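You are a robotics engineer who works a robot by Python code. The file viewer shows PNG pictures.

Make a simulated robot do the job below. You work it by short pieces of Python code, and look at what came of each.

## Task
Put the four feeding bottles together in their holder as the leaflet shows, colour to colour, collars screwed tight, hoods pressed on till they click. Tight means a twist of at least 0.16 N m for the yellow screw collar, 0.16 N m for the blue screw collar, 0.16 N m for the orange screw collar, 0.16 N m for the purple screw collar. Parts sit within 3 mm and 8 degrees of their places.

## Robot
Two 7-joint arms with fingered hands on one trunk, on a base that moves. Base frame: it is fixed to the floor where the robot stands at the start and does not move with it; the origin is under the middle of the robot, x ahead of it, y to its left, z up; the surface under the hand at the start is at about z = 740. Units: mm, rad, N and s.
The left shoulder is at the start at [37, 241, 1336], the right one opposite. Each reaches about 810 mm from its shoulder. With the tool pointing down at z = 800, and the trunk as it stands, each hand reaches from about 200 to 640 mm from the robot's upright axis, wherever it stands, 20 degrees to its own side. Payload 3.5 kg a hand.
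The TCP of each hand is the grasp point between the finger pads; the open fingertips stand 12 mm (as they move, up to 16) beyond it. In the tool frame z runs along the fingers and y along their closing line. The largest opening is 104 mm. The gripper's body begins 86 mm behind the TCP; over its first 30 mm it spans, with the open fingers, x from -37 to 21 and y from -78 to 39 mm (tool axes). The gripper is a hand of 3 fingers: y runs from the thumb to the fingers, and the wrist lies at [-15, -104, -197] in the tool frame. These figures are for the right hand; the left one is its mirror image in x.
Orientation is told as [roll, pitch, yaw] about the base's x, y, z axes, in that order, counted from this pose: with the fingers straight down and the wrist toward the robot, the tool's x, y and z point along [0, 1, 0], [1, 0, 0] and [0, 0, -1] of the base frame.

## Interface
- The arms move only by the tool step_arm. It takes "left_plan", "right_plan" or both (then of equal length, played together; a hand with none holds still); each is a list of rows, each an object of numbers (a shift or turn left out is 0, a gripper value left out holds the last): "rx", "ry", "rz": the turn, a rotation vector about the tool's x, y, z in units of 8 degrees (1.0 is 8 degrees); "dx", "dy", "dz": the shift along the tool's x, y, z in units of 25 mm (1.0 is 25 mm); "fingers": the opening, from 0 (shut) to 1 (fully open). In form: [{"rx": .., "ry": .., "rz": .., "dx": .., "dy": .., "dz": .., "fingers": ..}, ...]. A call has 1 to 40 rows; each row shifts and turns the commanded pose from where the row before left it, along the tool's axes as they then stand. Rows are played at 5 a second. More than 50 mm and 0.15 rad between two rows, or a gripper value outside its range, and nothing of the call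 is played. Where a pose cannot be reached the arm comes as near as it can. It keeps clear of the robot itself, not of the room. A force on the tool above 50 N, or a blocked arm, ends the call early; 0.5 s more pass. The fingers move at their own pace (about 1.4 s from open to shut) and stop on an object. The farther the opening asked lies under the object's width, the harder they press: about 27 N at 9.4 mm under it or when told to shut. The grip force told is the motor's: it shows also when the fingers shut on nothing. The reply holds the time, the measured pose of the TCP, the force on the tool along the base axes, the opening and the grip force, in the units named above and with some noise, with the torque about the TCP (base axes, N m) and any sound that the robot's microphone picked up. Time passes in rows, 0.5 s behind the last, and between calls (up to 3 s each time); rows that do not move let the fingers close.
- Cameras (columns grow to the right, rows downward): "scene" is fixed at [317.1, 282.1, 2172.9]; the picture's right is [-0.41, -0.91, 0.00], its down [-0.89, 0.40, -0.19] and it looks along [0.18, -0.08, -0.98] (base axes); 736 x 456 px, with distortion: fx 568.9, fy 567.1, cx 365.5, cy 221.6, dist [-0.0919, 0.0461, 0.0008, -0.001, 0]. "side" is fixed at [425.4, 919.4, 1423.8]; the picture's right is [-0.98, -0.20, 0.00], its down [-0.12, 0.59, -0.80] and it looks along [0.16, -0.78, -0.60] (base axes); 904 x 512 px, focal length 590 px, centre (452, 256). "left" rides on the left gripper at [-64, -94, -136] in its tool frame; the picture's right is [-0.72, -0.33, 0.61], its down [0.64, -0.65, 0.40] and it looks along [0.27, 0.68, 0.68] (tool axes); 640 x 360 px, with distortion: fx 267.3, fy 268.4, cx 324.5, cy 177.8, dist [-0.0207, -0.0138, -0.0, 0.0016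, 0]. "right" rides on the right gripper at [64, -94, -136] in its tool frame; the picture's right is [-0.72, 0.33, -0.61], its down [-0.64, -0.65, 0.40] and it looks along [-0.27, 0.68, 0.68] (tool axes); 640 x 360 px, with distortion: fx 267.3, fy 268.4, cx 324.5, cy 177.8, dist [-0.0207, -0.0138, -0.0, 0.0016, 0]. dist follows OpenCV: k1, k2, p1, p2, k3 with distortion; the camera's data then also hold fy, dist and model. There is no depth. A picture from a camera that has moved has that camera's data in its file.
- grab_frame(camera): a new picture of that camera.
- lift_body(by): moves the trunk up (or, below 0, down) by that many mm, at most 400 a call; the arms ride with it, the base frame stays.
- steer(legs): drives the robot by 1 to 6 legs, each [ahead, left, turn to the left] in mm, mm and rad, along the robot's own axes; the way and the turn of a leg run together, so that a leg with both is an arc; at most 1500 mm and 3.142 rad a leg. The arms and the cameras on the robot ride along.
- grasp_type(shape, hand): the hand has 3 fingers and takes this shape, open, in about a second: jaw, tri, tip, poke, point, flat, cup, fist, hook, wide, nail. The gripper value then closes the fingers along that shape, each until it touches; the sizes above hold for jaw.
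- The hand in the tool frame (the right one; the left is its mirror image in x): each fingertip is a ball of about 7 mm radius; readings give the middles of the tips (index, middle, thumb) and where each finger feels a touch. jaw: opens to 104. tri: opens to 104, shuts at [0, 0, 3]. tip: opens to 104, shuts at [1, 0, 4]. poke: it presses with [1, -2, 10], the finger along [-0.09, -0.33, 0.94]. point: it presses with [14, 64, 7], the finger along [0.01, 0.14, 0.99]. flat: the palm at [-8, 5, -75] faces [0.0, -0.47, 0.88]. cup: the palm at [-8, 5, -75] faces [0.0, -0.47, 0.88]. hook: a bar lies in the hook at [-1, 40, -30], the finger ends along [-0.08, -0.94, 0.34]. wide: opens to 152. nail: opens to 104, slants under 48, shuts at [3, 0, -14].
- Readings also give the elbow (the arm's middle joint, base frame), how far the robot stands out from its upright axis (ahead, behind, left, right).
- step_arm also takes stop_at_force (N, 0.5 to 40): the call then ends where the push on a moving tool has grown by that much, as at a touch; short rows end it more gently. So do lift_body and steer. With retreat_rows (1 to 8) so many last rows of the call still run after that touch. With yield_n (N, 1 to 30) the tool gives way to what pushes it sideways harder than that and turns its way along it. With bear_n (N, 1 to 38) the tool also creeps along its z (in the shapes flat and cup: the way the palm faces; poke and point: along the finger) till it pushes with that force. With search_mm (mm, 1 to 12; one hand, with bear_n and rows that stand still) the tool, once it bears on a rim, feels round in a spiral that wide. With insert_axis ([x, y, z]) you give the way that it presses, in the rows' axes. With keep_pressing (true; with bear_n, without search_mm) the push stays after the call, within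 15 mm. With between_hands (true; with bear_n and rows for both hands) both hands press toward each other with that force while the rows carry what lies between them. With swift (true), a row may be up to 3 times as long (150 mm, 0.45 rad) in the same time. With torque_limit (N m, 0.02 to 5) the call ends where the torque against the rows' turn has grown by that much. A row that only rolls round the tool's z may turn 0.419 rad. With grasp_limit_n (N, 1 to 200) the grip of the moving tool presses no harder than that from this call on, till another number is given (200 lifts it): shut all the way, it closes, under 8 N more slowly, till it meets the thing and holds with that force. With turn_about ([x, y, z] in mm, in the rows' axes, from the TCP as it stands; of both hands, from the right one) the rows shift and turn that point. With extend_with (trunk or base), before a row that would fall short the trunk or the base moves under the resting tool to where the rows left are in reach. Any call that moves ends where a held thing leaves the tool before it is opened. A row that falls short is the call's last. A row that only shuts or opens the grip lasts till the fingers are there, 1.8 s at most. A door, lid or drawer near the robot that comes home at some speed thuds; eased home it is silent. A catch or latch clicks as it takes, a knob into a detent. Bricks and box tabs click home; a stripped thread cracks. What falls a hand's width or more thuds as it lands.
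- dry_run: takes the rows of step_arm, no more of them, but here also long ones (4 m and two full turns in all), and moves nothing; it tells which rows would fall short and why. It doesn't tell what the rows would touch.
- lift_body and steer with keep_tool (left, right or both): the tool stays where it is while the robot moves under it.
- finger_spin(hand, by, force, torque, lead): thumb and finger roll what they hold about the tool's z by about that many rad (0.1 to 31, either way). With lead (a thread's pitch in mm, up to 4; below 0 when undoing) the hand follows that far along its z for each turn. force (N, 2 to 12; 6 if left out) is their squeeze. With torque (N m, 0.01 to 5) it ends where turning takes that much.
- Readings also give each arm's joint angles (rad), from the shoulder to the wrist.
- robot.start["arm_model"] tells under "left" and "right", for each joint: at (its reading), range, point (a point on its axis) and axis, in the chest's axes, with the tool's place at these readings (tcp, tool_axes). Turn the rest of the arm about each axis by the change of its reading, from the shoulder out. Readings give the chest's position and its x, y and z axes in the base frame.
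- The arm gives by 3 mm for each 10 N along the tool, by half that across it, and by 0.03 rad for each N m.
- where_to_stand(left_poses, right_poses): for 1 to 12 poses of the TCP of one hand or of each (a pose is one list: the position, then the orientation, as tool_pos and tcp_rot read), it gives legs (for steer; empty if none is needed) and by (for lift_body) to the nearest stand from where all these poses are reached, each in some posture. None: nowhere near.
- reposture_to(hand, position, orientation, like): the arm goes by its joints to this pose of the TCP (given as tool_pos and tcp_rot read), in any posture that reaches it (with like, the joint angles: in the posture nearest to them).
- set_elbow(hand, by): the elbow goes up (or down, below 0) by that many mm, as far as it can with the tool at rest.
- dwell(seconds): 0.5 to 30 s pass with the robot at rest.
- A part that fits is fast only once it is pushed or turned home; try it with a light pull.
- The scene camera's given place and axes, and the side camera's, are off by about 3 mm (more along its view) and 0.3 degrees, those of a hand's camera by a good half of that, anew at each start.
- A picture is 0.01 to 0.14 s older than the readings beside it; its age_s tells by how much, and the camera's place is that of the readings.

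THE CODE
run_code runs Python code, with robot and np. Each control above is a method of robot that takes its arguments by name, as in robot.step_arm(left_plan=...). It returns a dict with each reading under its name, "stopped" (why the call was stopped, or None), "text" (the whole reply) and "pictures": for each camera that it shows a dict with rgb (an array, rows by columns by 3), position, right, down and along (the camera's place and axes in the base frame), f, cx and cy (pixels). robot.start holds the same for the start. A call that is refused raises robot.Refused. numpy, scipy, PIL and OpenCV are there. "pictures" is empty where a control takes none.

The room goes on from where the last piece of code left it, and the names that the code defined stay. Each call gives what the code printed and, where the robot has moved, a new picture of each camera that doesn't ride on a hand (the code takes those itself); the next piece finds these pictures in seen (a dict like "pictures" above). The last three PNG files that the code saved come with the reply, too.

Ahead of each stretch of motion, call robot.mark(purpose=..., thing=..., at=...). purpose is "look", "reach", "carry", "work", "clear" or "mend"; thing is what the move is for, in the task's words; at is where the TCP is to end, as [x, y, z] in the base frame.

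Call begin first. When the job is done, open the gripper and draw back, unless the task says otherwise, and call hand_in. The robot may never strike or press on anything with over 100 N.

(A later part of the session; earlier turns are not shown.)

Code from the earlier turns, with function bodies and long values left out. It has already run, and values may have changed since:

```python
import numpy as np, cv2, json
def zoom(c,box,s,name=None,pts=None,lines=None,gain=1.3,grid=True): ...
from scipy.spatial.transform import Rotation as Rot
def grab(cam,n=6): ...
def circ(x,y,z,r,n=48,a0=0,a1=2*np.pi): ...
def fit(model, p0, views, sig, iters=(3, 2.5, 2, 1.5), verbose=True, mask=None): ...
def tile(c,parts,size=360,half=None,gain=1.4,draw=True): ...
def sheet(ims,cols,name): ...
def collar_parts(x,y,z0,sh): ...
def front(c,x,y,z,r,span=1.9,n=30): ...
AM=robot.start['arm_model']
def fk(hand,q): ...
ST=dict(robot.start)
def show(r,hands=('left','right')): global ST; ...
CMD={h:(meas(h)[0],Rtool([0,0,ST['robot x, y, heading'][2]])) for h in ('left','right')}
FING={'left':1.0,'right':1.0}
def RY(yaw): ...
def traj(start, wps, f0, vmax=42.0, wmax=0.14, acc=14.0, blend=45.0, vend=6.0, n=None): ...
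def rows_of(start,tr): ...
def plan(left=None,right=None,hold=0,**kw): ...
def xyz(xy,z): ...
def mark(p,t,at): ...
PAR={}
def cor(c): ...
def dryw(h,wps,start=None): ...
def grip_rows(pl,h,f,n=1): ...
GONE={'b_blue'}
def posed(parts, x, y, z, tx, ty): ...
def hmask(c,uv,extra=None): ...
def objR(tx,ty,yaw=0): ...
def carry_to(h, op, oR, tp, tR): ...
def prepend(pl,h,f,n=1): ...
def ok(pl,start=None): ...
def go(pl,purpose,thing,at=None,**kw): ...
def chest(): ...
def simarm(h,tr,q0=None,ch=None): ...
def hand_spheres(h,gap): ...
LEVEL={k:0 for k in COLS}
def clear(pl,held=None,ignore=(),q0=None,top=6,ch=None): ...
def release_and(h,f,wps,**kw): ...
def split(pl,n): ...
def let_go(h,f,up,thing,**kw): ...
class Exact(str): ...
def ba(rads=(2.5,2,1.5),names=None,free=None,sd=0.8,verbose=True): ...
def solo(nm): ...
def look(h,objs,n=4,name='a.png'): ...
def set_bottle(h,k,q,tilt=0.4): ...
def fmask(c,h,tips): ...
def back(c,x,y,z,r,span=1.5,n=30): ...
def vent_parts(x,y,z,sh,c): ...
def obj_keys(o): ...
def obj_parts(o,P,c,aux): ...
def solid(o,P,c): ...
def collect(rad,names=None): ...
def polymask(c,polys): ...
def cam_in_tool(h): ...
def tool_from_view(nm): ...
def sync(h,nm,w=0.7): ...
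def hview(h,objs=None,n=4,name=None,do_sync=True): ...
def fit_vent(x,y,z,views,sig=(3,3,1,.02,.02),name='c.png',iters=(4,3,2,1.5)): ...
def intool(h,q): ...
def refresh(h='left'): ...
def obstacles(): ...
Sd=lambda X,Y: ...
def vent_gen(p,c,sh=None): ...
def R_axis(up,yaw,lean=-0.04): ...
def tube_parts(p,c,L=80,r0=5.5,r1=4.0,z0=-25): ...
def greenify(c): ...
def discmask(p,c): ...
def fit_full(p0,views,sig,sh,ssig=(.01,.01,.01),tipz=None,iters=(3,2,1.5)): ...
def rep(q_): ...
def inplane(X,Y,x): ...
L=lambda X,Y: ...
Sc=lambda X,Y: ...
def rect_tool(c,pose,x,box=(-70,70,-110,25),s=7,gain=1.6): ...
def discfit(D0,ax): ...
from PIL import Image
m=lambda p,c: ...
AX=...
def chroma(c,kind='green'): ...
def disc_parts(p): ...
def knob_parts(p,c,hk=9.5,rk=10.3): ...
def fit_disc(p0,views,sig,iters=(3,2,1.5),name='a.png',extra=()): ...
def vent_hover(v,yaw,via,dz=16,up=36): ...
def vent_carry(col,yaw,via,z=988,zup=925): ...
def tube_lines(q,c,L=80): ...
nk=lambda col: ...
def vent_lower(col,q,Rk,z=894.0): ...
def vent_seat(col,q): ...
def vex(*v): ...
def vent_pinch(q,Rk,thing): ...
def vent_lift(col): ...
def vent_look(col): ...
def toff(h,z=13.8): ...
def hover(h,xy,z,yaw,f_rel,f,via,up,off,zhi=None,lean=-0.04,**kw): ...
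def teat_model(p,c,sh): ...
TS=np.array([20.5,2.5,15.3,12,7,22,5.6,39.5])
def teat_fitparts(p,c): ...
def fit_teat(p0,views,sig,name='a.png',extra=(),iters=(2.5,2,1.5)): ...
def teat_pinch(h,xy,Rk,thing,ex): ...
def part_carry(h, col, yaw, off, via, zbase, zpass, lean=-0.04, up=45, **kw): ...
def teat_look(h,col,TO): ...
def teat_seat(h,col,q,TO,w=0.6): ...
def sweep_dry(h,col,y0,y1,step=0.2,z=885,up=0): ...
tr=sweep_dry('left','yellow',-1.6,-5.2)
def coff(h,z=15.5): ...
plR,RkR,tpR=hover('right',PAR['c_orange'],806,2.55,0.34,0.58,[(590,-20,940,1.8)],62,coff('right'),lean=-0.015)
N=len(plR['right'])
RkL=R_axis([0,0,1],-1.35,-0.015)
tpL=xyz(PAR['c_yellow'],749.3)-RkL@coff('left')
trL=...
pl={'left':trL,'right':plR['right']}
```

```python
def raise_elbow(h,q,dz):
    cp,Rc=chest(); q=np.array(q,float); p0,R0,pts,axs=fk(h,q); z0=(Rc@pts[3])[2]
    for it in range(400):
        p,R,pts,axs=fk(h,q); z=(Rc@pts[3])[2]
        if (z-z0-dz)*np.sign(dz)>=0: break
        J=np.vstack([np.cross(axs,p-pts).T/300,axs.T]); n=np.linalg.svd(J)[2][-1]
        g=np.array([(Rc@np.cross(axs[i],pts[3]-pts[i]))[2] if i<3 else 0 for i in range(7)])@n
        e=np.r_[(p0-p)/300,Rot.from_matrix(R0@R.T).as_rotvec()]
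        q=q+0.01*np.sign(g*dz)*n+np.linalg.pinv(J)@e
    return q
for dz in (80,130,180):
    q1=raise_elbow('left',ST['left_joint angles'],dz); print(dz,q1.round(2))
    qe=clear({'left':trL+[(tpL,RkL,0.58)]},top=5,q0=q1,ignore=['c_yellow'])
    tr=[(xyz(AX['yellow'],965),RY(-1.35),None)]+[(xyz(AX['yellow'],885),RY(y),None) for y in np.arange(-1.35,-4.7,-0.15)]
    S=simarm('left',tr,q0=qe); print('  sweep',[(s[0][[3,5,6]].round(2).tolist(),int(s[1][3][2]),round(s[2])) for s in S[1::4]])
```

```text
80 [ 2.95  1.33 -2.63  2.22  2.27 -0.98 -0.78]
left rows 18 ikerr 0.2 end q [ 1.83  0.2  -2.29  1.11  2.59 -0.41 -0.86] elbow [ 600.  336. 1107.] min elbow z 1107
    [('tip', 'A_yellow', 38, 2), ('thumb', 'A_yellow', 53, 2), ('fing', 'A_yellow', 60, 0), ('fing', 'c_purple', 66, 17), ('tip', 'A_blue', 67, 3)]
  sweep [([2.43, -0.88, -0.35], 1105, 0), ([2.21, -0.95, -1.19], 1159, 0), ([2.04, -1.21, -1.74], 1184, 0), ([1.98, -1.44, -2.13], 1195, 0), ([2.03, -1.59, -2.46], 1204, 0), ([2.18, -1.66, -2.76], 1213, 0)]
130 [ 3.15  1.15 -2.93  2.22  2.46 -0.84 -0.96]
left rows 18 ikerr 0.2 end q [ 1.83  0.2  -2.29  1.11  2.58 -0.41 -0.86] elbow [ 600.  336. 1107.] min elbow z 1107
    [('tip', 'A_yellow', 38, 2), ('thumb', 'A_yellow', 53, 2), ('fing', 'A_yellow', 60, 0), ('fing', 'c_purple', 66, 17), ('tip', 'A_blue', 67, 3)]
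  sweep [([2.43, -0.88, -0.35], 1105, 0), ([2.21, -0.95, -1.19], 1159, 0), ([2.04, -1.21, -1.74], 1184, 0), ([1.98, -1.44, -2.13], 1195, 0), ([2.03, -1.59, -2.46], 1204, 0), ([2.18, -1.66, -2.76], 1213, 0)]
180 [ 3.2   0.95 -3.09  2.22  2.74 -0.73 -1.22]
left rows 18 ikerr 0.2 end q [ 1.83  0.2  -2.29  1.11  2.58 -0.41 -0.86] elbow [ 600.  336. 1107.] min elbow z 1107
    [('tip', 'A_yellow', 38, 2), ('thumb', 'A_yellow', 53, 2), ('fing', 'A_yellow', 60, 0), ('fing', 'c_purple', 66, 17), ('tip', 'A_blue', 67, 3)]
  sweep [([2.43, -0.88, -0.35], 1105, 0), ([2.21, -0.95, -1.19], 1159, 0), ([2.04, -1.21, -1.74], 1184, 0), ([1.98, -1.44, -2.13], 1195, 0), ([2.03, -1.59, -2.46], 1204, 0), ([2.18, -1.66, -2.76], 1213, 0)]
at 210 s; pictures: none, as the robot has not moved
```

```python
for dz in (15,25,35,50):
    q1=raise_elbow('left',ST['left_joint angles'],dz); print(dz,q1.round(2))
    qe=clear({'left':trL+[(tpL,RkL,0.58)]},top=3,q0=q1,ignore=['c_yellow'])
    tr=[(xyz(AX['yellow'],965),RY(-1.35),None)]+[(xyz(AX['yellow'],885),RY(y),None) for y in np.arange(-1.35,-4.7,-0.15)]
    S=simarm('left',tr,q0=qe); print('  sweep',[(s[0][[0,3,5,6]].round(2).tolist(),int(s[1][3][2]),round(s[2])) for s in S[1::4]])
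print(simarm('left',trL[:1])[0][1].round(0))
```

```text
15 [ 1.71  1.44 -1.27  2.22  2.09 -1.18 -0.62]
left rows 18 ikerr 0.2 end q [ 1.46  0.33 -1.52  1.11  1.62 -0.77 -0.49] elbow [ 587.  371. 1019.] min elbow z 1019
    [('tip', 'A_yellow', 38, 2), ('fore', 'A_yellow', 47, 17), ('elbow', 'A_yellow', 49, 17)]
  sweep [([1.64, 2.43, -0.87, -0.35], 1107, 0), ([1.65, 2.21, -1.14, -1.06], 1101, 0), ([1.66, 2.04, -1.48, -1.51], 1095, 0), ([1.68, 1.98, -1.76, -1.88], 1092, 0), ([1.7, 2.03, -1.98, -2.24], 1091, 0), ([1.86, 2.18, -2.01, -2.65], 1122, 0)]
25 [ 1.98  1.44 -1.56  2.22  2.11 -1.15 -0.64]
left rows 18 ikerr 0.2 end q [ 1.58  0.32 -1.75  1.11  1.82 -0.66 -0.51] elbow [ 594.  368. 1046.] min elbow z 1046
    [('tip', 'A_yellow', 38, 2), ('thumb', 'A_yellow', 53, 2), ('fing', 'A_yellow', 60, 0)]
  sweep [([2.03, 2.43, -0.87, -0.35], 1107, 0), ([2.02, 2.21, -1.08, -1.1], 1120, 0), ([1.98, 2.04, -1.37, -1.59], 1130, 0), ([1.96, 1.98, -1.62, -1.98], 1136, 0), ([1.96, 2.03, -1.8, -2.33], 1142, 0), ([1.97, 2.18, -1.92, -2.67], 1147, 0)]
35 [ 2.25  1.44 -1.85  2.22  2.14 -1.12 -0.66]
left rows 18 ikerr 0.2 end q [ 1.68  0.3  -1.96  1.11  2.06 -0.55 -0.59] elbow [ 599.  359. 1071.] min elbow z 1071
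    [('tip', 'A_yellow', 38, 2), ('thumb', 'A_yellow', 53, 2), ('fing', 'A_yellow', 60, 0)]
  sweep [([2.57, 2.43, -0.88, -0.35], 1106, 0), ([2.47, 2.21, -0.97, -1.18], 1154, 0), ([2.33, 2.04, -1.22, -1.72], 1178, 0), ([2.25, 1.98, -1.45, -2.11], 1190, 0), ([2.22, 2.03, -1.61, -2.45], 1198, 0), ([2.23, 2.18, -1.69, -2.75], 1207, 0)]
50 [ 2.58  1.41 -2.21  2.22  2.18 -1.07 -0.7 ]
left rows 18 ikerr 0.2 end q [ 1.78  0.25 -2.16  1.11  2.34 -0.46 -0.72] elbow [ 600.  347. 1093.] min elbow z 1093
    [('tip', 'A_yellow', 38, 2), ('thumb', 'A_yellow', 53, 2), ('fing', 'A_yellow', 60, 0)]
  sweep [([2.66, 2.43, -0.88, -0.35], 1105, 0), ([2.52, 2.21, -0.95, -1.19], 1159, 0), ([2.36, 2.04, -1.21, -1.74], 1184, 0), ([2.27, 1.98, -1.44, -2.13], 1195, 0), ([2.24, 2.03, -1.59, -2.46], 1204, 0), ([2.25, 2.18, -1.66, -2.76], 1213, 0)]
[[ 284.  297. 1111.]
 [ 298.  362. 1111.]
 [ 331.  447. 1105.]
 [ 433.  634. 1099.]
 [ 502.  575. 1123.]
 [ 597.  418. 1169.]
 [ 596.  383. 1126.]]
at 210 s; pictures: none, as the robot has not moved
```

```python
mark('reach','yellow screw collar',tpL)
r=robot.set_elbow(hand='left',by=25); show(r,('left',))
qe=clear({'left':trL+[(tpL,RkL,0.58)]},top=4,ignore=['c_yellow'])
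```

```text
t=211.2 stopped=None
 left: pos [576.3, 307.6, 976.1] rot [-0.005, -0.039, -1.6] F [-0.7, -0.2, -0.5] T [0.0, -0.02, 0.0] gap 46.4 grip 0.0 tips [[-5.8, 30.9, 4.3], [12.5, 29.9, 4.2], [-0.3, -31.2, 2.8]] q [1.805, 1.438, -1.377, 2.225, 2.096, -1.171, -0.627] elbow [430.5, 635.6, 1118.8]
  > right_touch: [[4.5, 14.3, 4.3], [-7.1, 14.6, 9.1], [-0.5, -16.2, 2.7]]
left rows 18 ikerr 0.2 end q [ 1.51  0.33 -1.61  1.11  1.69 -0.73 -0.49] elbow [ 590.  370. 1029.] min elbow z 1029
    [('tip', 'A_yellow', 38, 2), ('thumb', 'A_yellow', 53, 2), ('fore', 'A_yellow', 55, 17), ('elbow', 'A_yellow', 58, 17)]
at 211 s; pictures: scene, side
```

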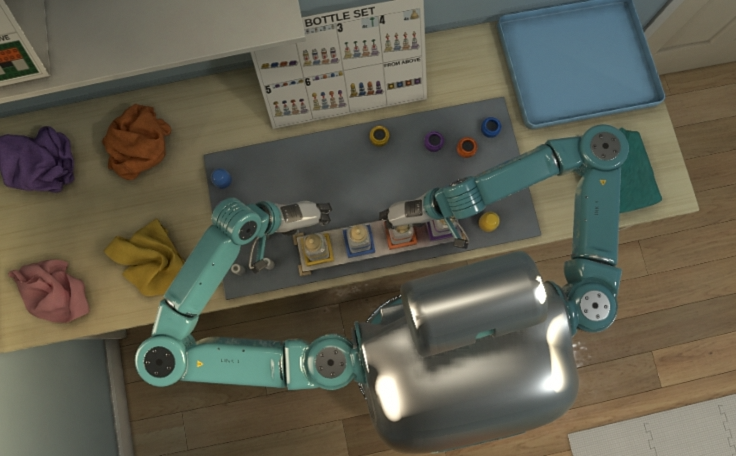

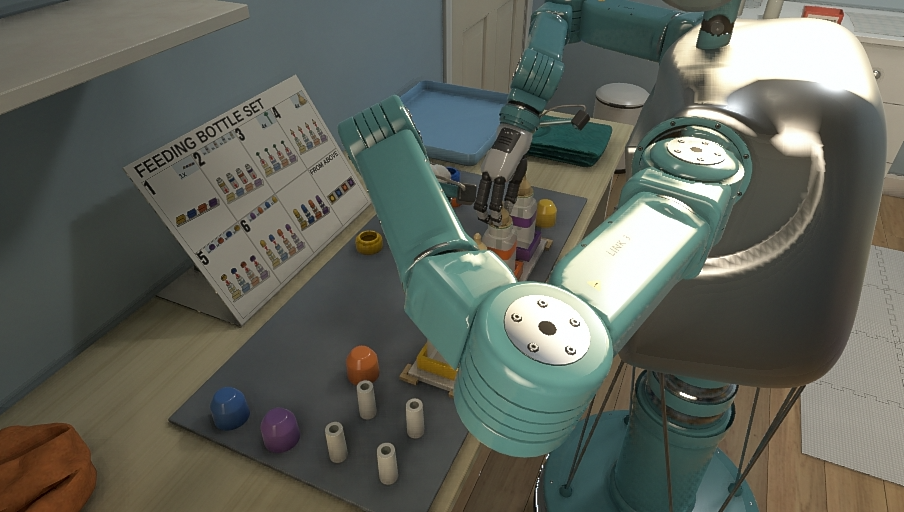

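```python
r=go(pl,'reach','yellow screw collar (left hand) and orange screw collar (right hand)',at=tpL)
cL,nm=hview('left',n=6,objs=vex()); cR,nm=hview('right',n=6,objs=vex())
zoom(cL,(0,0,640,360),2,'a.png',grid=False,gain=1.5)
sheet([tile(c,collar_parts(*PAR[o],749.3,PAR['csh']),size=600,gain=1.5,draw=d) for d in (True,False) for c,o in ((cL,'c_yellow'),(cR,'c_orange'))],2,'b.png')
```

```text
t=215.9 stopped=None
 left: pos [763.6, 46.2, 806.9] rot [0.001, -0.021, -1.352] F [-0.1, 0.0, 0.5] T [0.04, -0.01, 0.0] gap 59.3 grip 0.0 tips [[-5.8, 37.5, 3.5], [11.3, 37.8, 3.9], [0.5, -37.9, 2.9]] q [1.6, 0.367, -1.635, 1.187, 1.721, -0.761, -0.426] elbow [598.3, 379.3, 1055.6]
 right: pos [643.3, -150.5, 804.7] rot [0.001, -0.017, 2.55] F [0.0, -0.8, 0.4] T [0.01, -0.01, 0.01] gap 59.8 grip 0.2 tips [[5.8, 36.9, 3.8], [-10.6, 37.6, 3.9], [0.6, -37.8, 2.7]] q [1.576, 0.271, -1.541, 0.675, 1.936, -1.873, -2.325] elbow [469.3, -223.8, 1051.3]
  > left joints allow a turn about the tool's z of: [0.524, -0.175]
  > right joints allow a turn about the tool's z of: [4.887, -0.873]
  left meas-cmd [-0.3 -0.9  0.9] [-0.0056 -0.0023 -0.002 ]
  right meas-cmd [ 0.9 -1.  -1.3] [0.0003 0.0022 0.    ]
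left77 341 mad 0.26 [-1.25 -0.44 -0.46] [ 2.5 -1.  -0.8]
view-cmd [-0.3  -0.11  0.07] [-0.0048  0.0004 -0.0017]
right78 414 mad 0.27 [-0.67  0.11 -0.85] [-1.  -0.3 -1.1]
view-cmd [-0.23 -0.4  -1.32] [ 0.0008  0.0007 -0.0001]
at 216 s; pictures: scene, side, a.png, b.png
```

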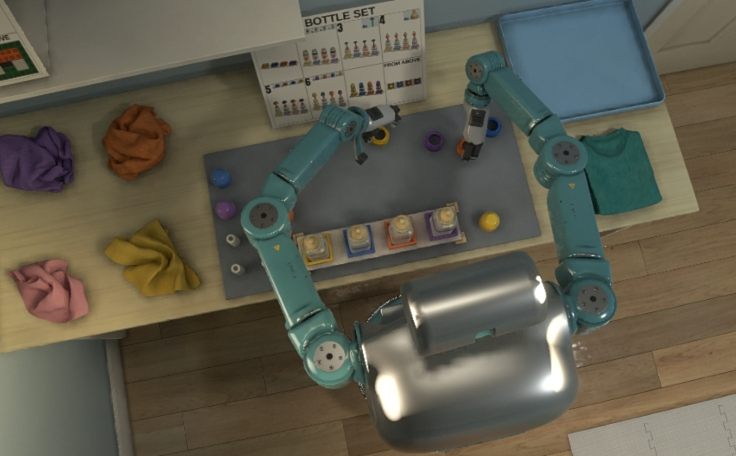

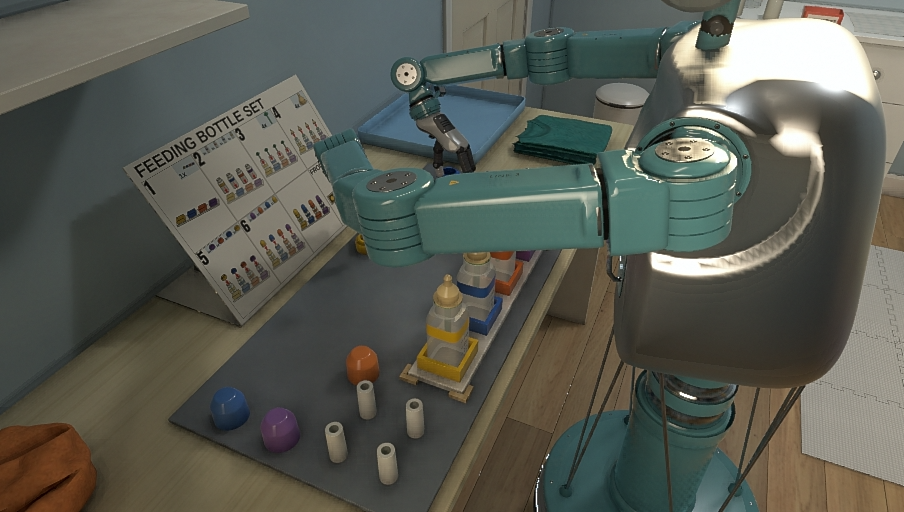

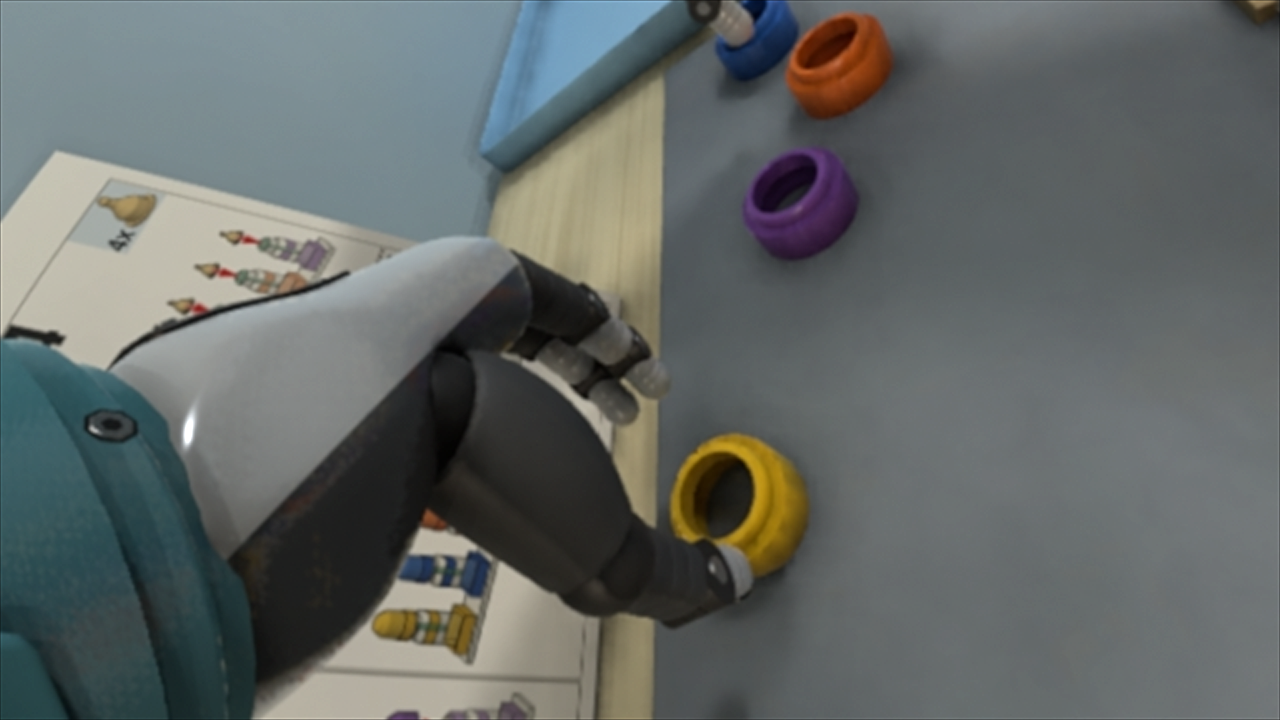

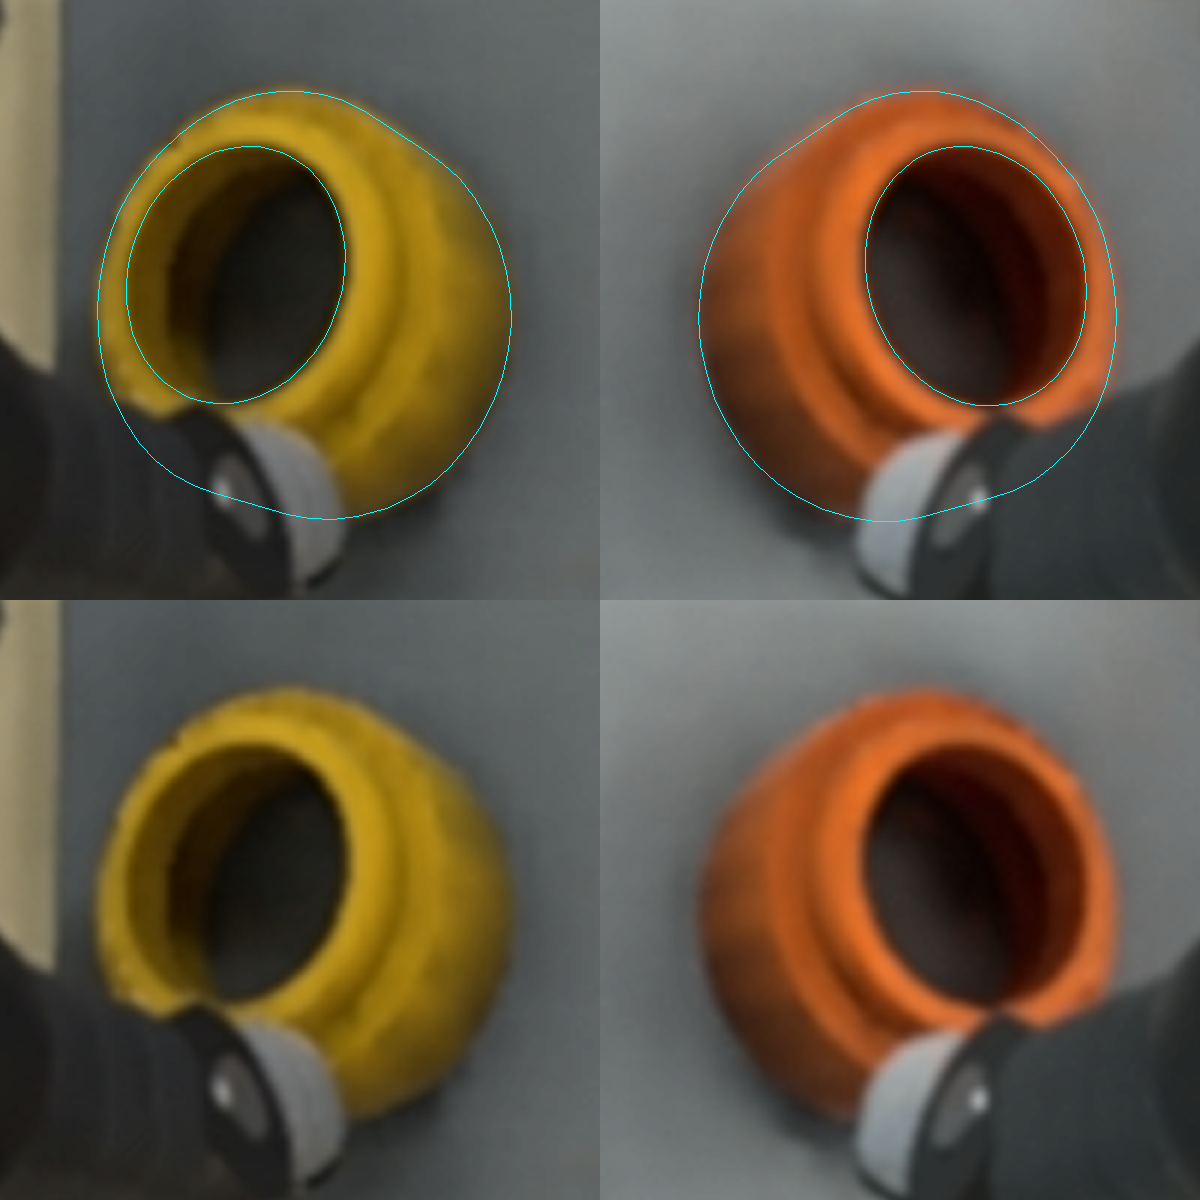

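```python
x,y=PAR['c_yellow']
P_=collar_parts(x,y,749.3,PAR['csh'])+[('line',back(cL,x,y,749.3,r_,0.7)) for r_ in (21,23)]+[('line',back(cL,x,y,749.3+18.5,15.7,0.7))]
t1=tile(cL,P_,size=700,gain=3.5); t2=tile(cL,P_,size=700,gain=3.5,draw=False); sheet([t1,t2],2,'b.png')
def collar_model(p): return posed(collar_parts(p[0],p[1],p[2],PAR['csh']),*p[:5])
def fit_collar(p0,views,sig,name='a.png',extra=(),iters=(2.5,2,1.5),gain=1.6):
    q=fit(lambda p,c:collar_model(p),p0,views,sig,iters=iters,mask=hmask,verbose=False)
    if name: sheet([t for c in views for t in (tile(c,collar_model(q)+list(extra),size=600,gain=gain),tile(c,collar_model(q)+list(extra),size=600,gain=gain,draw=False))],2,name)
    return q
q=fit_collar([x,y,749.3,0,0],[cL],(2,2,.1,.002,.002),name=None); print(q.round(2),x,y)
def collar_pinch(h,xy,Rk,thing,ex,force=8):
    tp=xyz(xy,749.3)-Rk@coff(h)
    pl=plan(**{h:[(tp+[0,0,14],Rk,0.58),(tp,Rk,0.58)]},acc=8,vend=3,blend=6)
    grip_rows(pl,h,0.0,2)
    r=go(pl,'reach',thing,grasp_limit_n=force)
    c,nm=hview(h,n=6,objs=vex(ex))
    p_,R_=CMD[h]; e=p_+R_@coff(h); print(e)
    q=fit_collar([*e[:2],749.3,0,0],[c],(1.5,1.5,.3,.01,.01)); print(q.round(3)); intool(h,q); return q
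q=collar_pinch('left',(q[:2]+PAR['c_yellow'])/2,RkL,'yellow screw collar','c_yellow')
```

```text
[765.98  47.94 749.42  -0.     0.  ] 766.199343390456 47.94937864299309
t=218.9 stopped=None
 left: pos [763.3, 48.5, 765.1] rot [0.005, -0.013, -1.349] F [0.0, 0.2, 1.0] T [0.02, 0.0, 0.04] gap 42.2 grip 7.6 tips [[-5.8, 26.2, 4.2], [11.2, 28.5, 4.0], [0.0, -30.7, 3.2]] q [1.518, 0.332, -1.632, 1.112, 1.7, -0.719, -0.485] elbow [591.9, 369.0, 1034.9]
  > left_mean force: [-0.09, -0.04, 0.38]
  > left_touch: [[-4.7, 22.7, 4.7], [10.8, 23.3, 4.8], [0.9, -24.8, 2.6]]
  > right_mean force: [0.09, -0.07, 0.02]
  > left joints allow a turn about the tool's z of: [0.524, -0.175]
  left meas-cmd [-0.5  1.4  0.3] [ 0.003  -0.0044  0.0011]
left79 150 mad 0.22 [ 0.38 -0.66 -0.7 ] [ 2.   0.6 -0.8]
view-cmd [ 0.03 -0.63  0.64] [ 0.0023 -0.0017 -0.0008]
[765.98688921  47.97576487 749.8460719 ]
[765.978  48.886 749.424  -0.009   0.005]
in tool [ 2.59 -1.5  15.91] [-0.005  0.007 -1.   ]
at 219 s; pictures: scene, side, b.png, a.png
```

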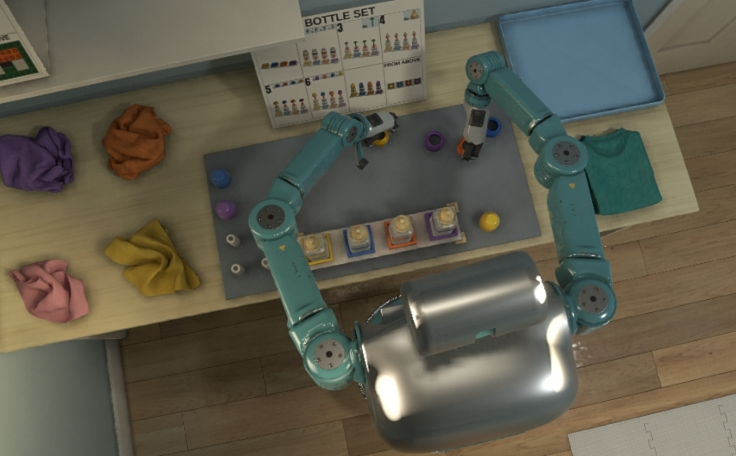

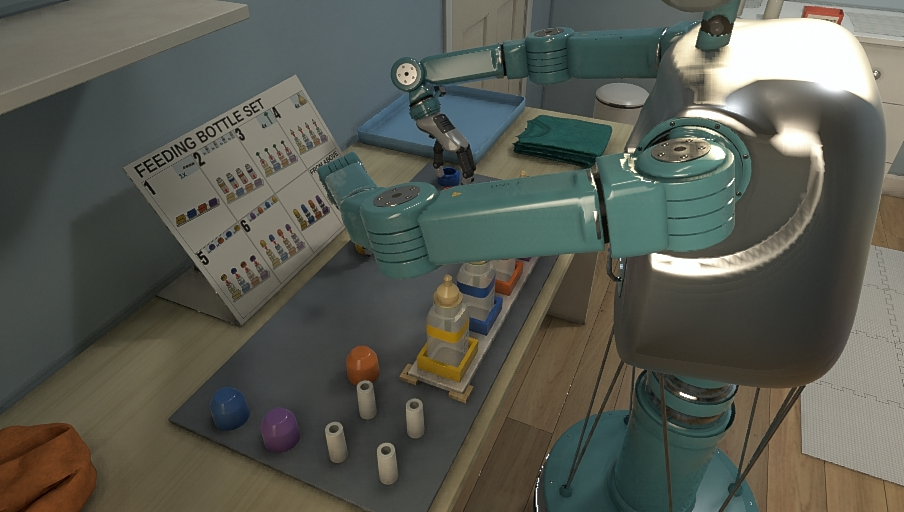

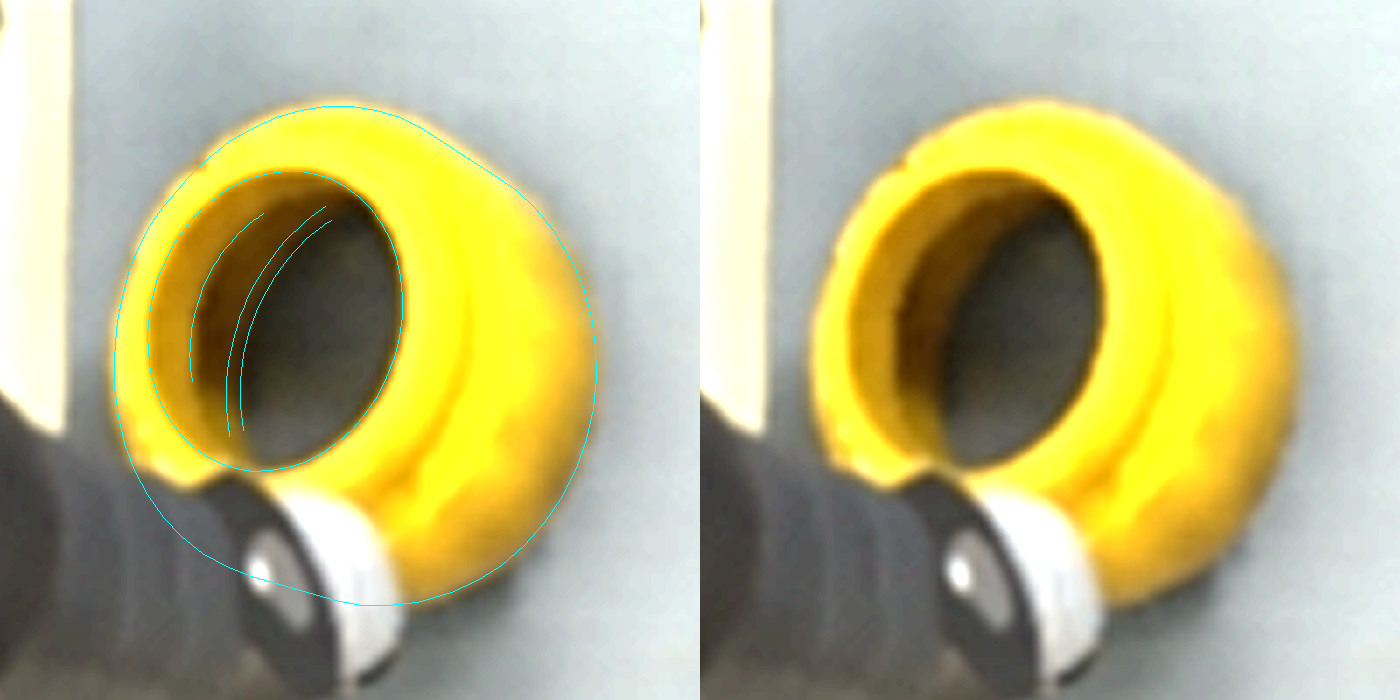

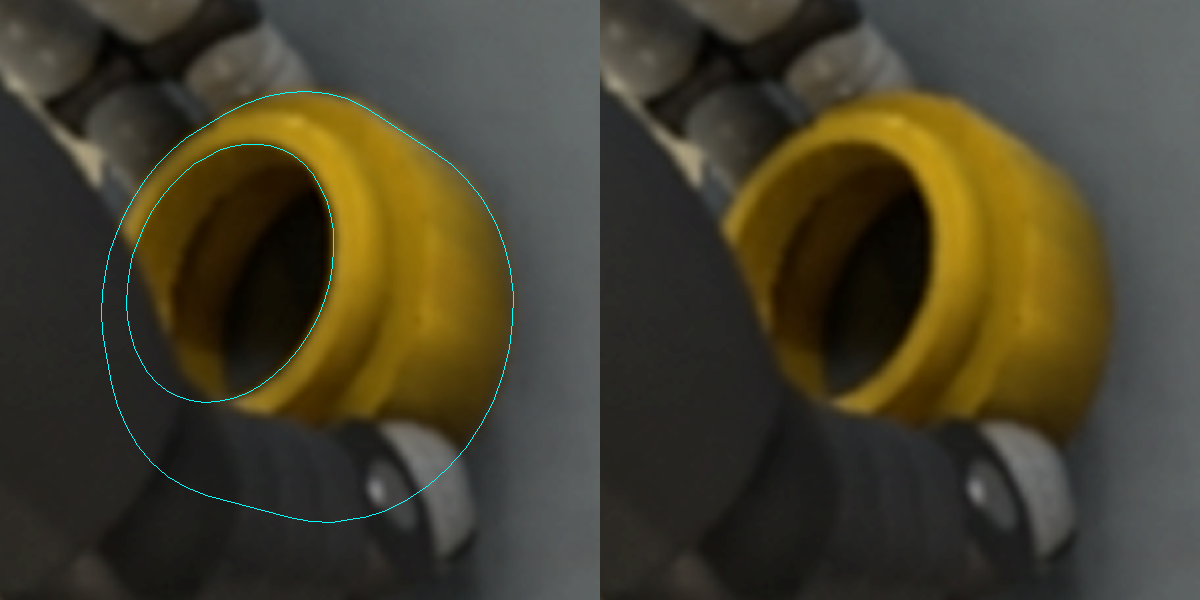

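```python
GONE.add('c_yellow')
CO=np.array([2.55,-1.4,15.7])
pl,Rk,tp=part_carry('left','yellow',-1.35,CO,[(670,170,965)],897,952,up=110,lean=-0.013)
print([t[0].round(0) for t in pl['left']]); clear(pl,held=(26,16,44))
r=go(pl,'carry','yellow screw collar',at=tp-[0,0,24])
def collar_look(h,col,CO,sig=(1.2,1.2,.4,.015,.015)):
    c,nm=hview(h,n=6,objs=vex())
    p_,R_=CMD[h]; e=p_+R_@CO
    q=fit_collar([*e,0,0],[c],sig,extra=teat_model([*AX[col],885,0,0],c,TS)); print(e.round(2),q.round(3),'err',(q[:2]-AX[col]).round(2)); intool(h,q); return q,c
q,cL=collar_look('left','yellow',CO)
```

```text
[array([764.,  47., 775.]), array([764.,  47., 793.]), array([763.,  48., 821.]), array([757.,  56., 855.]), array([745.,  71., 885.]), array([729.,  93., 909.]), array([710., 118., 927.]), array([691., 143., 945.]), array([670., 170., 958.]), array([648., 197., 965.]), array([625., 225., 966.]), array([602., 254., 967.]), array([579., 281., 967.]), array([560., 305., 967.]), array([553., 313., 947.]), array([553., 313., 929.]), array([553., 313., 918.]), array([553., 313., 913.])]
left rows 18 ikerr 0.2 end q [ 1.84  1.59 -1.63  2.45  1.77 -0.94 -0.34] elbow [ 387.  652. 1110.] min elbow z 1037
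    [('held', 'A_yellow', -31, 17), ('tip', 'A_yellow', 3, 17), ('thumb', 'A_yellow', 16, 16), ('fing', 'A_yellow', 21, 17), ('fing', 'A_blue', 42, 17), ('palm', 'A_yellow', 43, 17)]
t=223.0 stopped=None
 left: pos [551.9, 313.7, 913.4] rot [-0.002, -0.006, -1.348] F [0.0, -0.4, 0.4] T [0.01, 0.0, 0.0] gap 41.9 grip 7.7 tips [[-7.2, 27.5, 3.3], [11.2, 28.5, 4.0], [0.0, -30.7, 3.2]] q [1.815, 1.583, -1.613, 2.449, 1.761, -0.939, -0.33] elbow [387.6, 648.9, 1112.7]
  > left_touch: [[-4.5, 23.0, 3.8], [9.6, 22.7, 3.6], [1.2, -24.2, 3.4]]
  > left joints allow a turn about the tool's z of: [3.491, -0.175]
  left meas-cmd [-0.9  0.6  0.7] [0.0064 0.0035 0.002 ]
left80 589 mad 0.21 [-0.14  0.02 -0.03] [-0.7 -1.  -0.3]
view-cmd [-0.68 -0.42  0.51] [ 0.0033 -0.     -0.0008]
[554.23 314.77 897.57] [554.099 314.584 897.554  -0.019   0.011] err [-0.88 -0.24]
in tool [ 2.38 -1.24 15.71] [-0.016 -0.006 -1.   ]
at 223 s; pictures: scene, side, a.png
```

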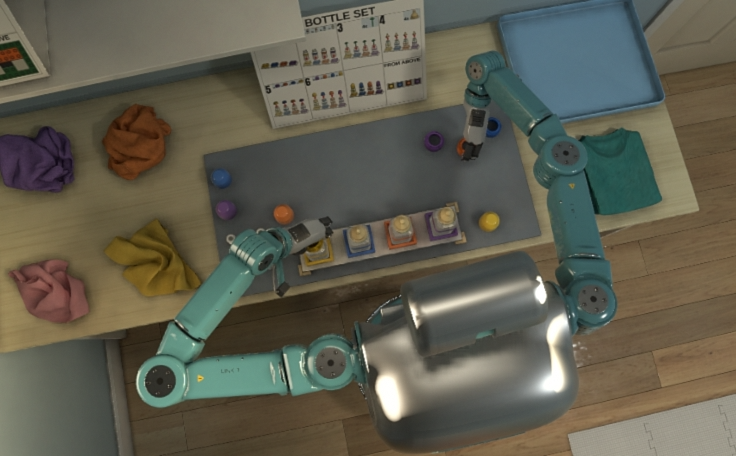

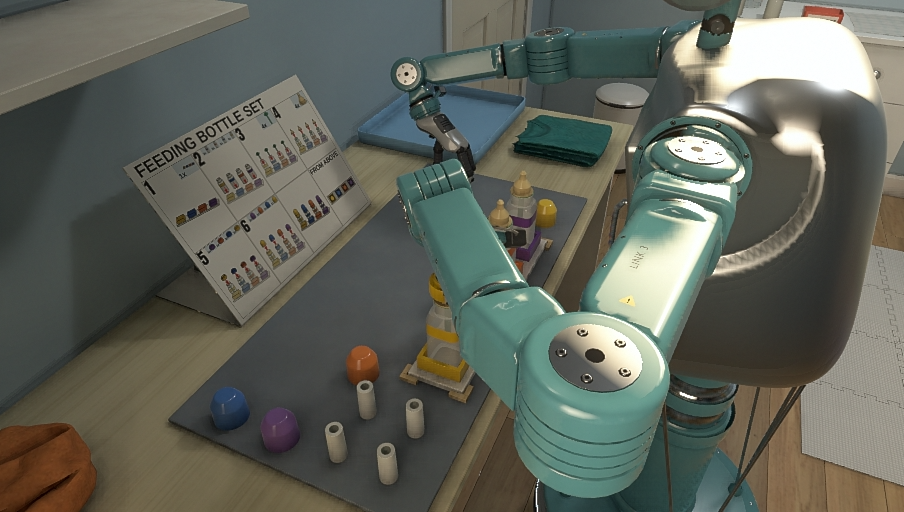

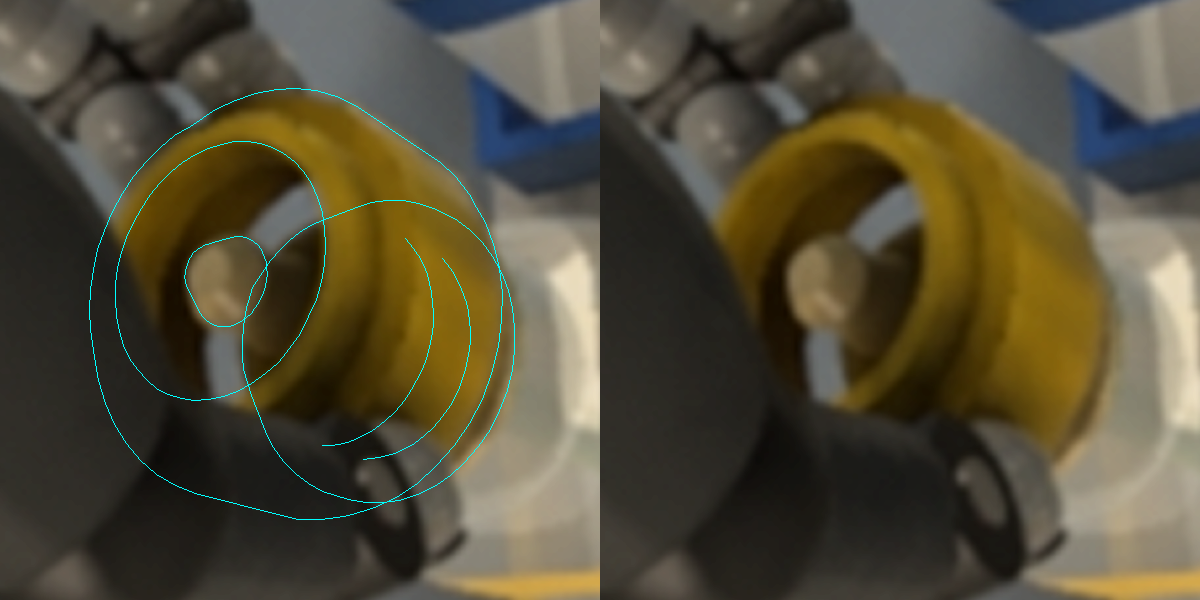

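```python
def collar_down(h,col,q,CO,Rk,w=0.8,zmin=866,force=2.5,target=None):
    p_,R_=CMD[h]; e=p_+R_@CO; c_=w*q[:3]+(1-w)*e; off=R_.T@(c_-p_); T=AX[col] if target is None else target
    zs=np.arange(e[2]-3,zmin-1,-3.)
    pl={h:[(xyz(T,z)-Rk@off,Rk,0.0) for z in zs]}
    r=go(pl,'carry','%s screw collar'%col,stop_at_force=force)
    return collar_look(h,col,CO)
q,cL=collar_down('left','yellow',q,CO,Rk)
```

```text
t=224.6 stopped=stopped in row 5 (left hand): the force on the tool changed by as much as was asked; the commanded pose now lies on the row's line, as far along as the tool got
 left: pos [552.6, 312.3, 902.8] rot [-0.005, -0.013, -1.347] F [0.6, 0.5, 0.6] T [0.0, -0.01, 0.0] gap 43.1 grip 8.2 tips [[-4.8, 27.5, 3.3], [11.2, 28.5, 4.0], [0.0, -30.7, 3.2]] q [1.782, 1.581, -1.63, 2.436, 1.744, -0.904, -0.351] elbow [390.1, 651.2, 1110.6]
  > left_touch: [[-3.4, 23.4, 2.9], [9.8, 23.1, 3.5], [1.8, -26.5, 3.0]]
  > left joints allow a turn about the tool's z of: [3.491, -0.175]
  > stopped in row 5 (left hand): the force on the tool changed by as much as was asked; the commanded pose now lies on the row's line, as far along as the tool got
  left meas-cmd [-0.3 -0.9 19.5] [-0.0011  0.0049  0.0029]
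  CMD reset
left81 588 mad 0.23 [-0.27 -0.37 -0.72] [ 1.7 -0.9  1.5]
view-cmd [ 0.93  0.63 -0.06] [-0.0012 -0.0003 -0.0023]
[555.4  314.44 887.03] [556.034 314.373 887.074   0.017   0.032] err [ 1.05 -0.45]
in tool [ 3.15 -1.2  15.65] [ 0.019 -0.014 -1.   ]
at 225 s; pictures: scene, side, a.png
```

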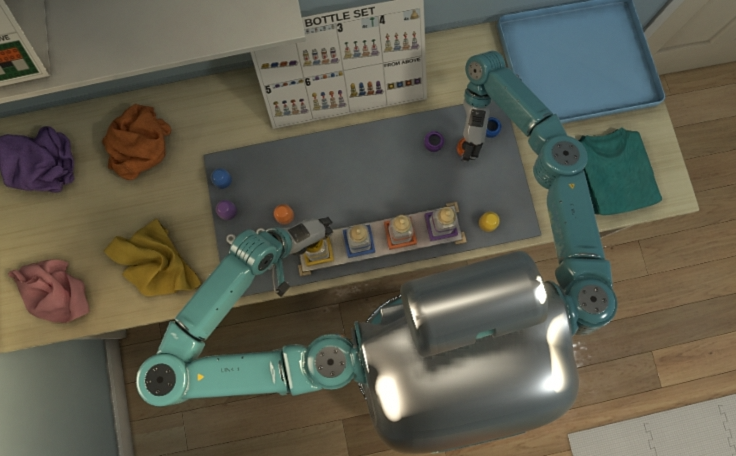

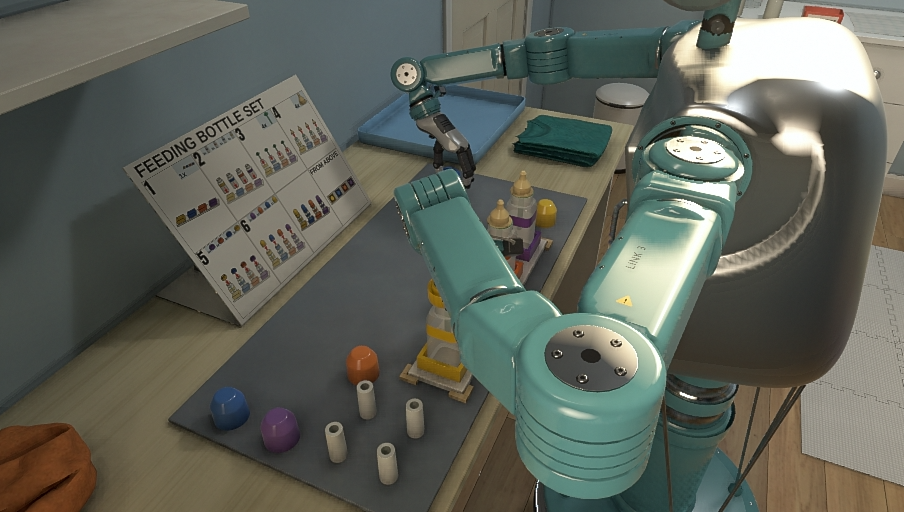

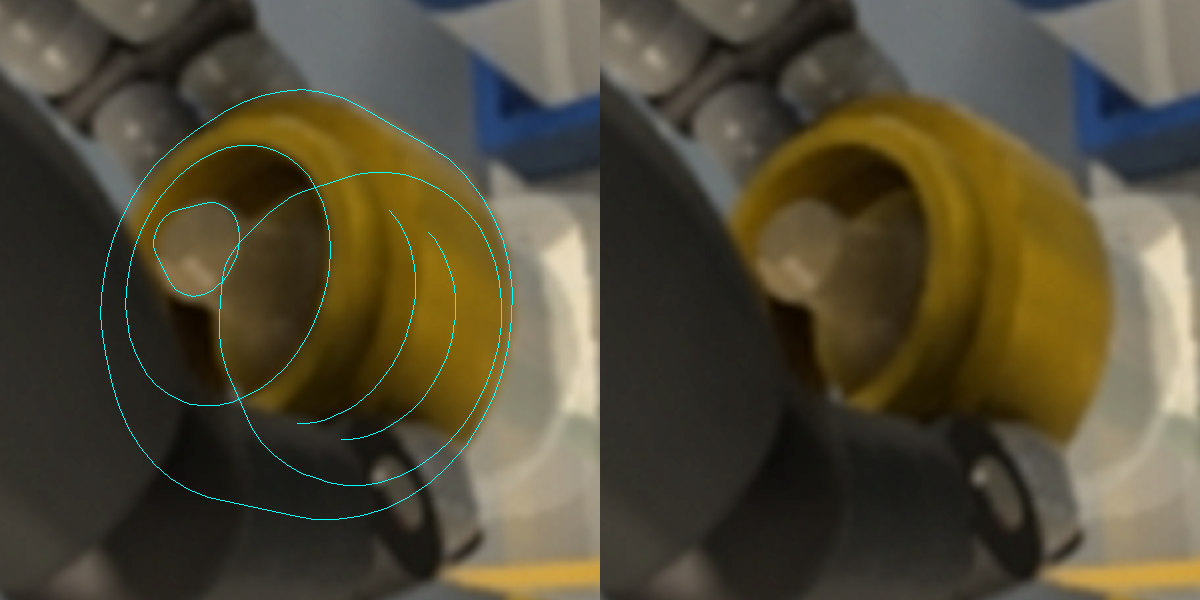

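```python
cL,nm=hview('left',n=16,objs=vex(),do_sync=False)
cd=cor(grab('side',10)); cd['name']='sideX'; cs=cor(grab('scene',10)); cs['name']='sceneX'
P_=collar_model(q)
def gam(im,g=0.55): return Image.fromarray((255*(np.asarray(im)/255.)**g).astype(np.uint8))
bore=posed([('loop',circ(q[0],q[1],q[2],21))],*q[:5]); fl=[('loop',circ(*AX['yellow'],887.3,20.4))]
nk_=[('line',front(cd,*AX['yellow'],z_,19.6,1.57)) for z_ in (882,866)]
sheet([gam(tile(cL,P_+bore+fl,size=700,gain=2)),gam(tile(cL,P_+bore+fl,size=700,gain=2,draw=False)),tile(cd,P_+nk_,size=700,gain=1.5),tile(cd,P_+nk_,size=700,gain=1.5,draw=False)],2,'a.png')
```

```text
left82 587 mad 0.22 [-0.27 -0.39 -0.72] [ 1.6 -1.   1.5]
at 225 s; pictures: a.png
```

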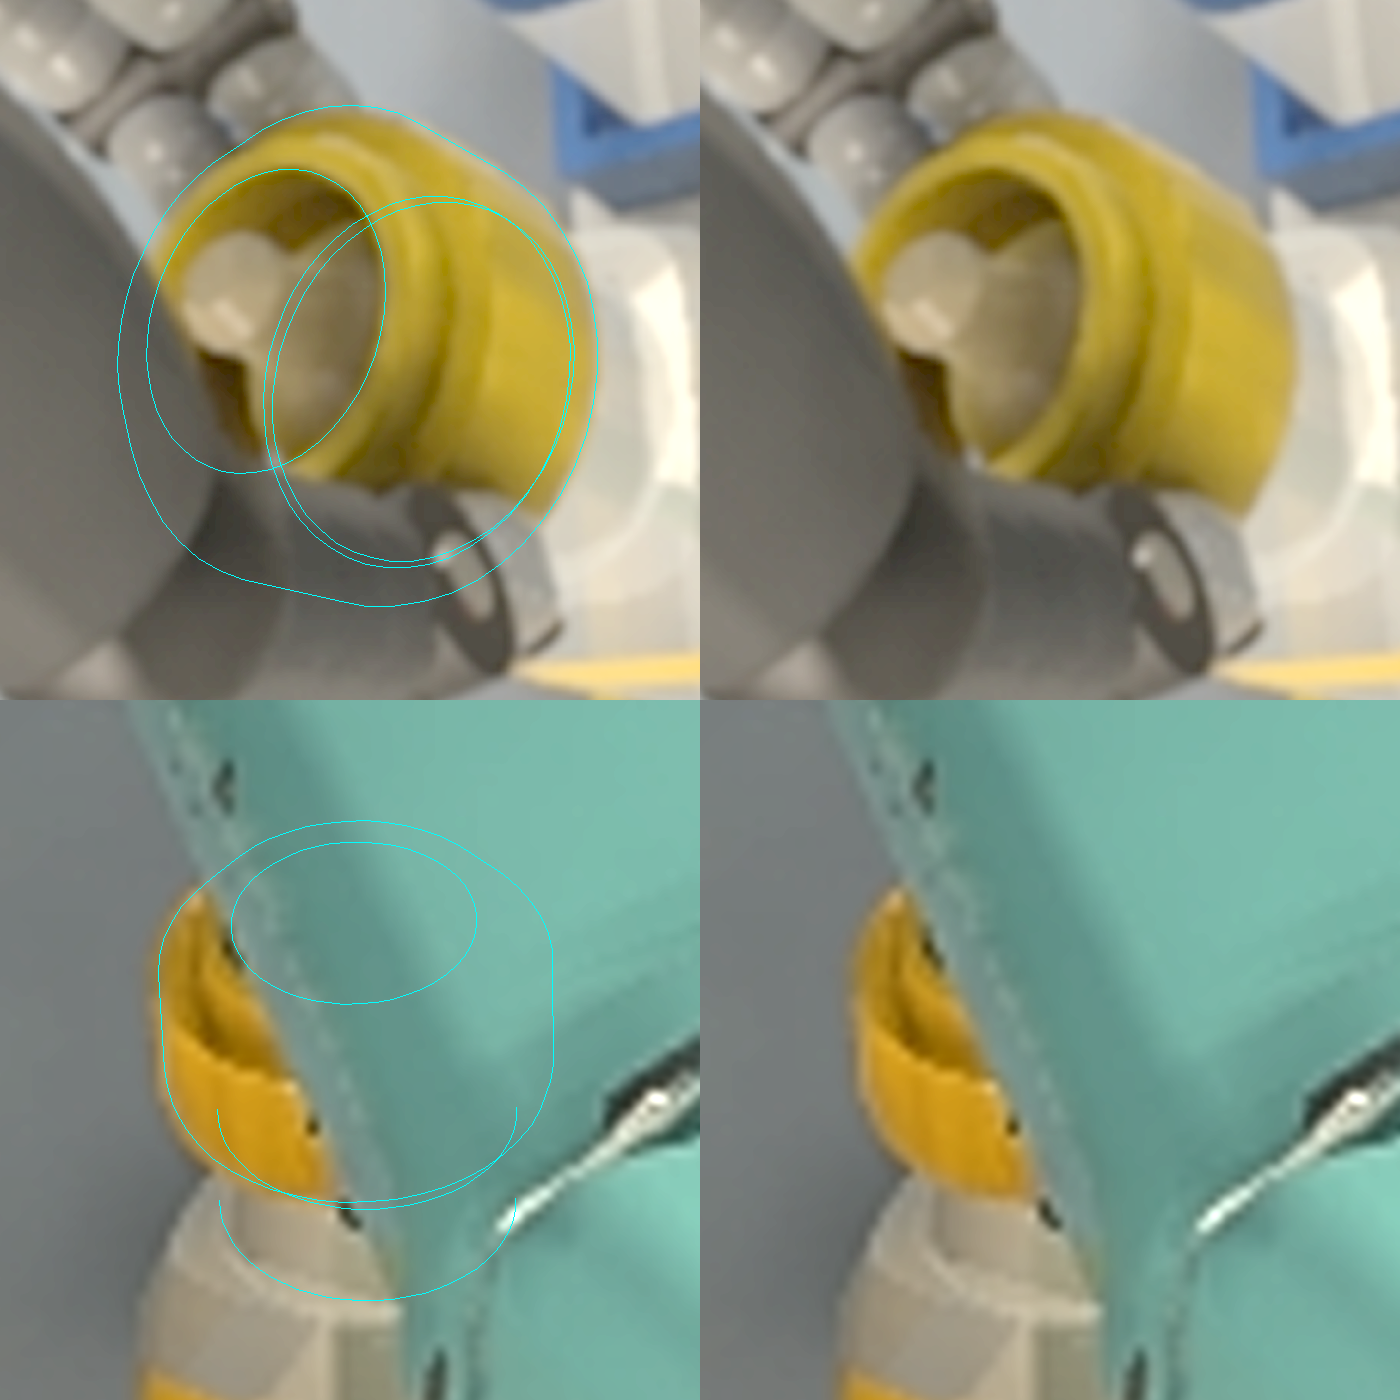

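```python
p_,R_=CMD['left']; d=np.array([-1.5,0.1,0])
pl={'left':[(p_+d+[0,0,0.6],R_,0.0)]+[(p_+d+[0,0,-z],R_,0.0) for z in (1,3,5.5,8,10.5,13,15.5,18,20.5)]}
r=go(pl,'carry','yellow screw collar',stop_at_force=3)
q,cL=collar_look('left','yellow',CO,sig=(1.2,1.2,.6,.03,.03))
```

```text
t=226.0 stopped=stopped in row 4 (left hand): the force on the tool changed by as much as was asked; the commanded pose now lies on the row's line, as far along as the tool got
 left: pos [552.6, 313.9, 902.4] rot [-0.005, -0.013, -1.347] F [-0.4, 0.1, 0.1] T [0.08, 0.05, -0.01] gap 43.7 grip 8.4 tips [[-4.8, 27.5, 3.3], [11.2, 28.5, 4.0], [0.0, -30.7, 3.2]] q [1.777, 1.583, -1.628, 2.443, 1.738, -0.902, -0.347] elbow [387.8, 651.4, 1111.0]
  > left_touch: [[-3.8, 23.2, 3.2], [9.8, 23.1, 3.1], [1.5, -24.8, 3.0]]
  > left joints allow a turn about the tool's z of: [3.491, -0.175]
  > stopped in row 4 (left hand): the force on the tool changed by as much as was asked; the commanded pose now lies on the row's line, as far along as the tool got
  left meas-cmd [ 0.8  1.1 20.1] [0.0008 0.0002 0.0016]
  CMD reset
left83 585 mad 0.21 [ 0.11  0.32 -1.15] [0.3 0.1 0.9]
view-cmd [-0.75 -1.26 -0.19] [-0.0006 -0.0009 -0.0026]
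[554.24 314.72 886.54] [554.38  313.888 886.988   0.02    0.025] err [-0.6  -0.93]
in tool [ 2.5  -0.55 15.26] [ 0.021 -0.006 -1.   ]
at 226 s; pictures: scene, side, a.png
```

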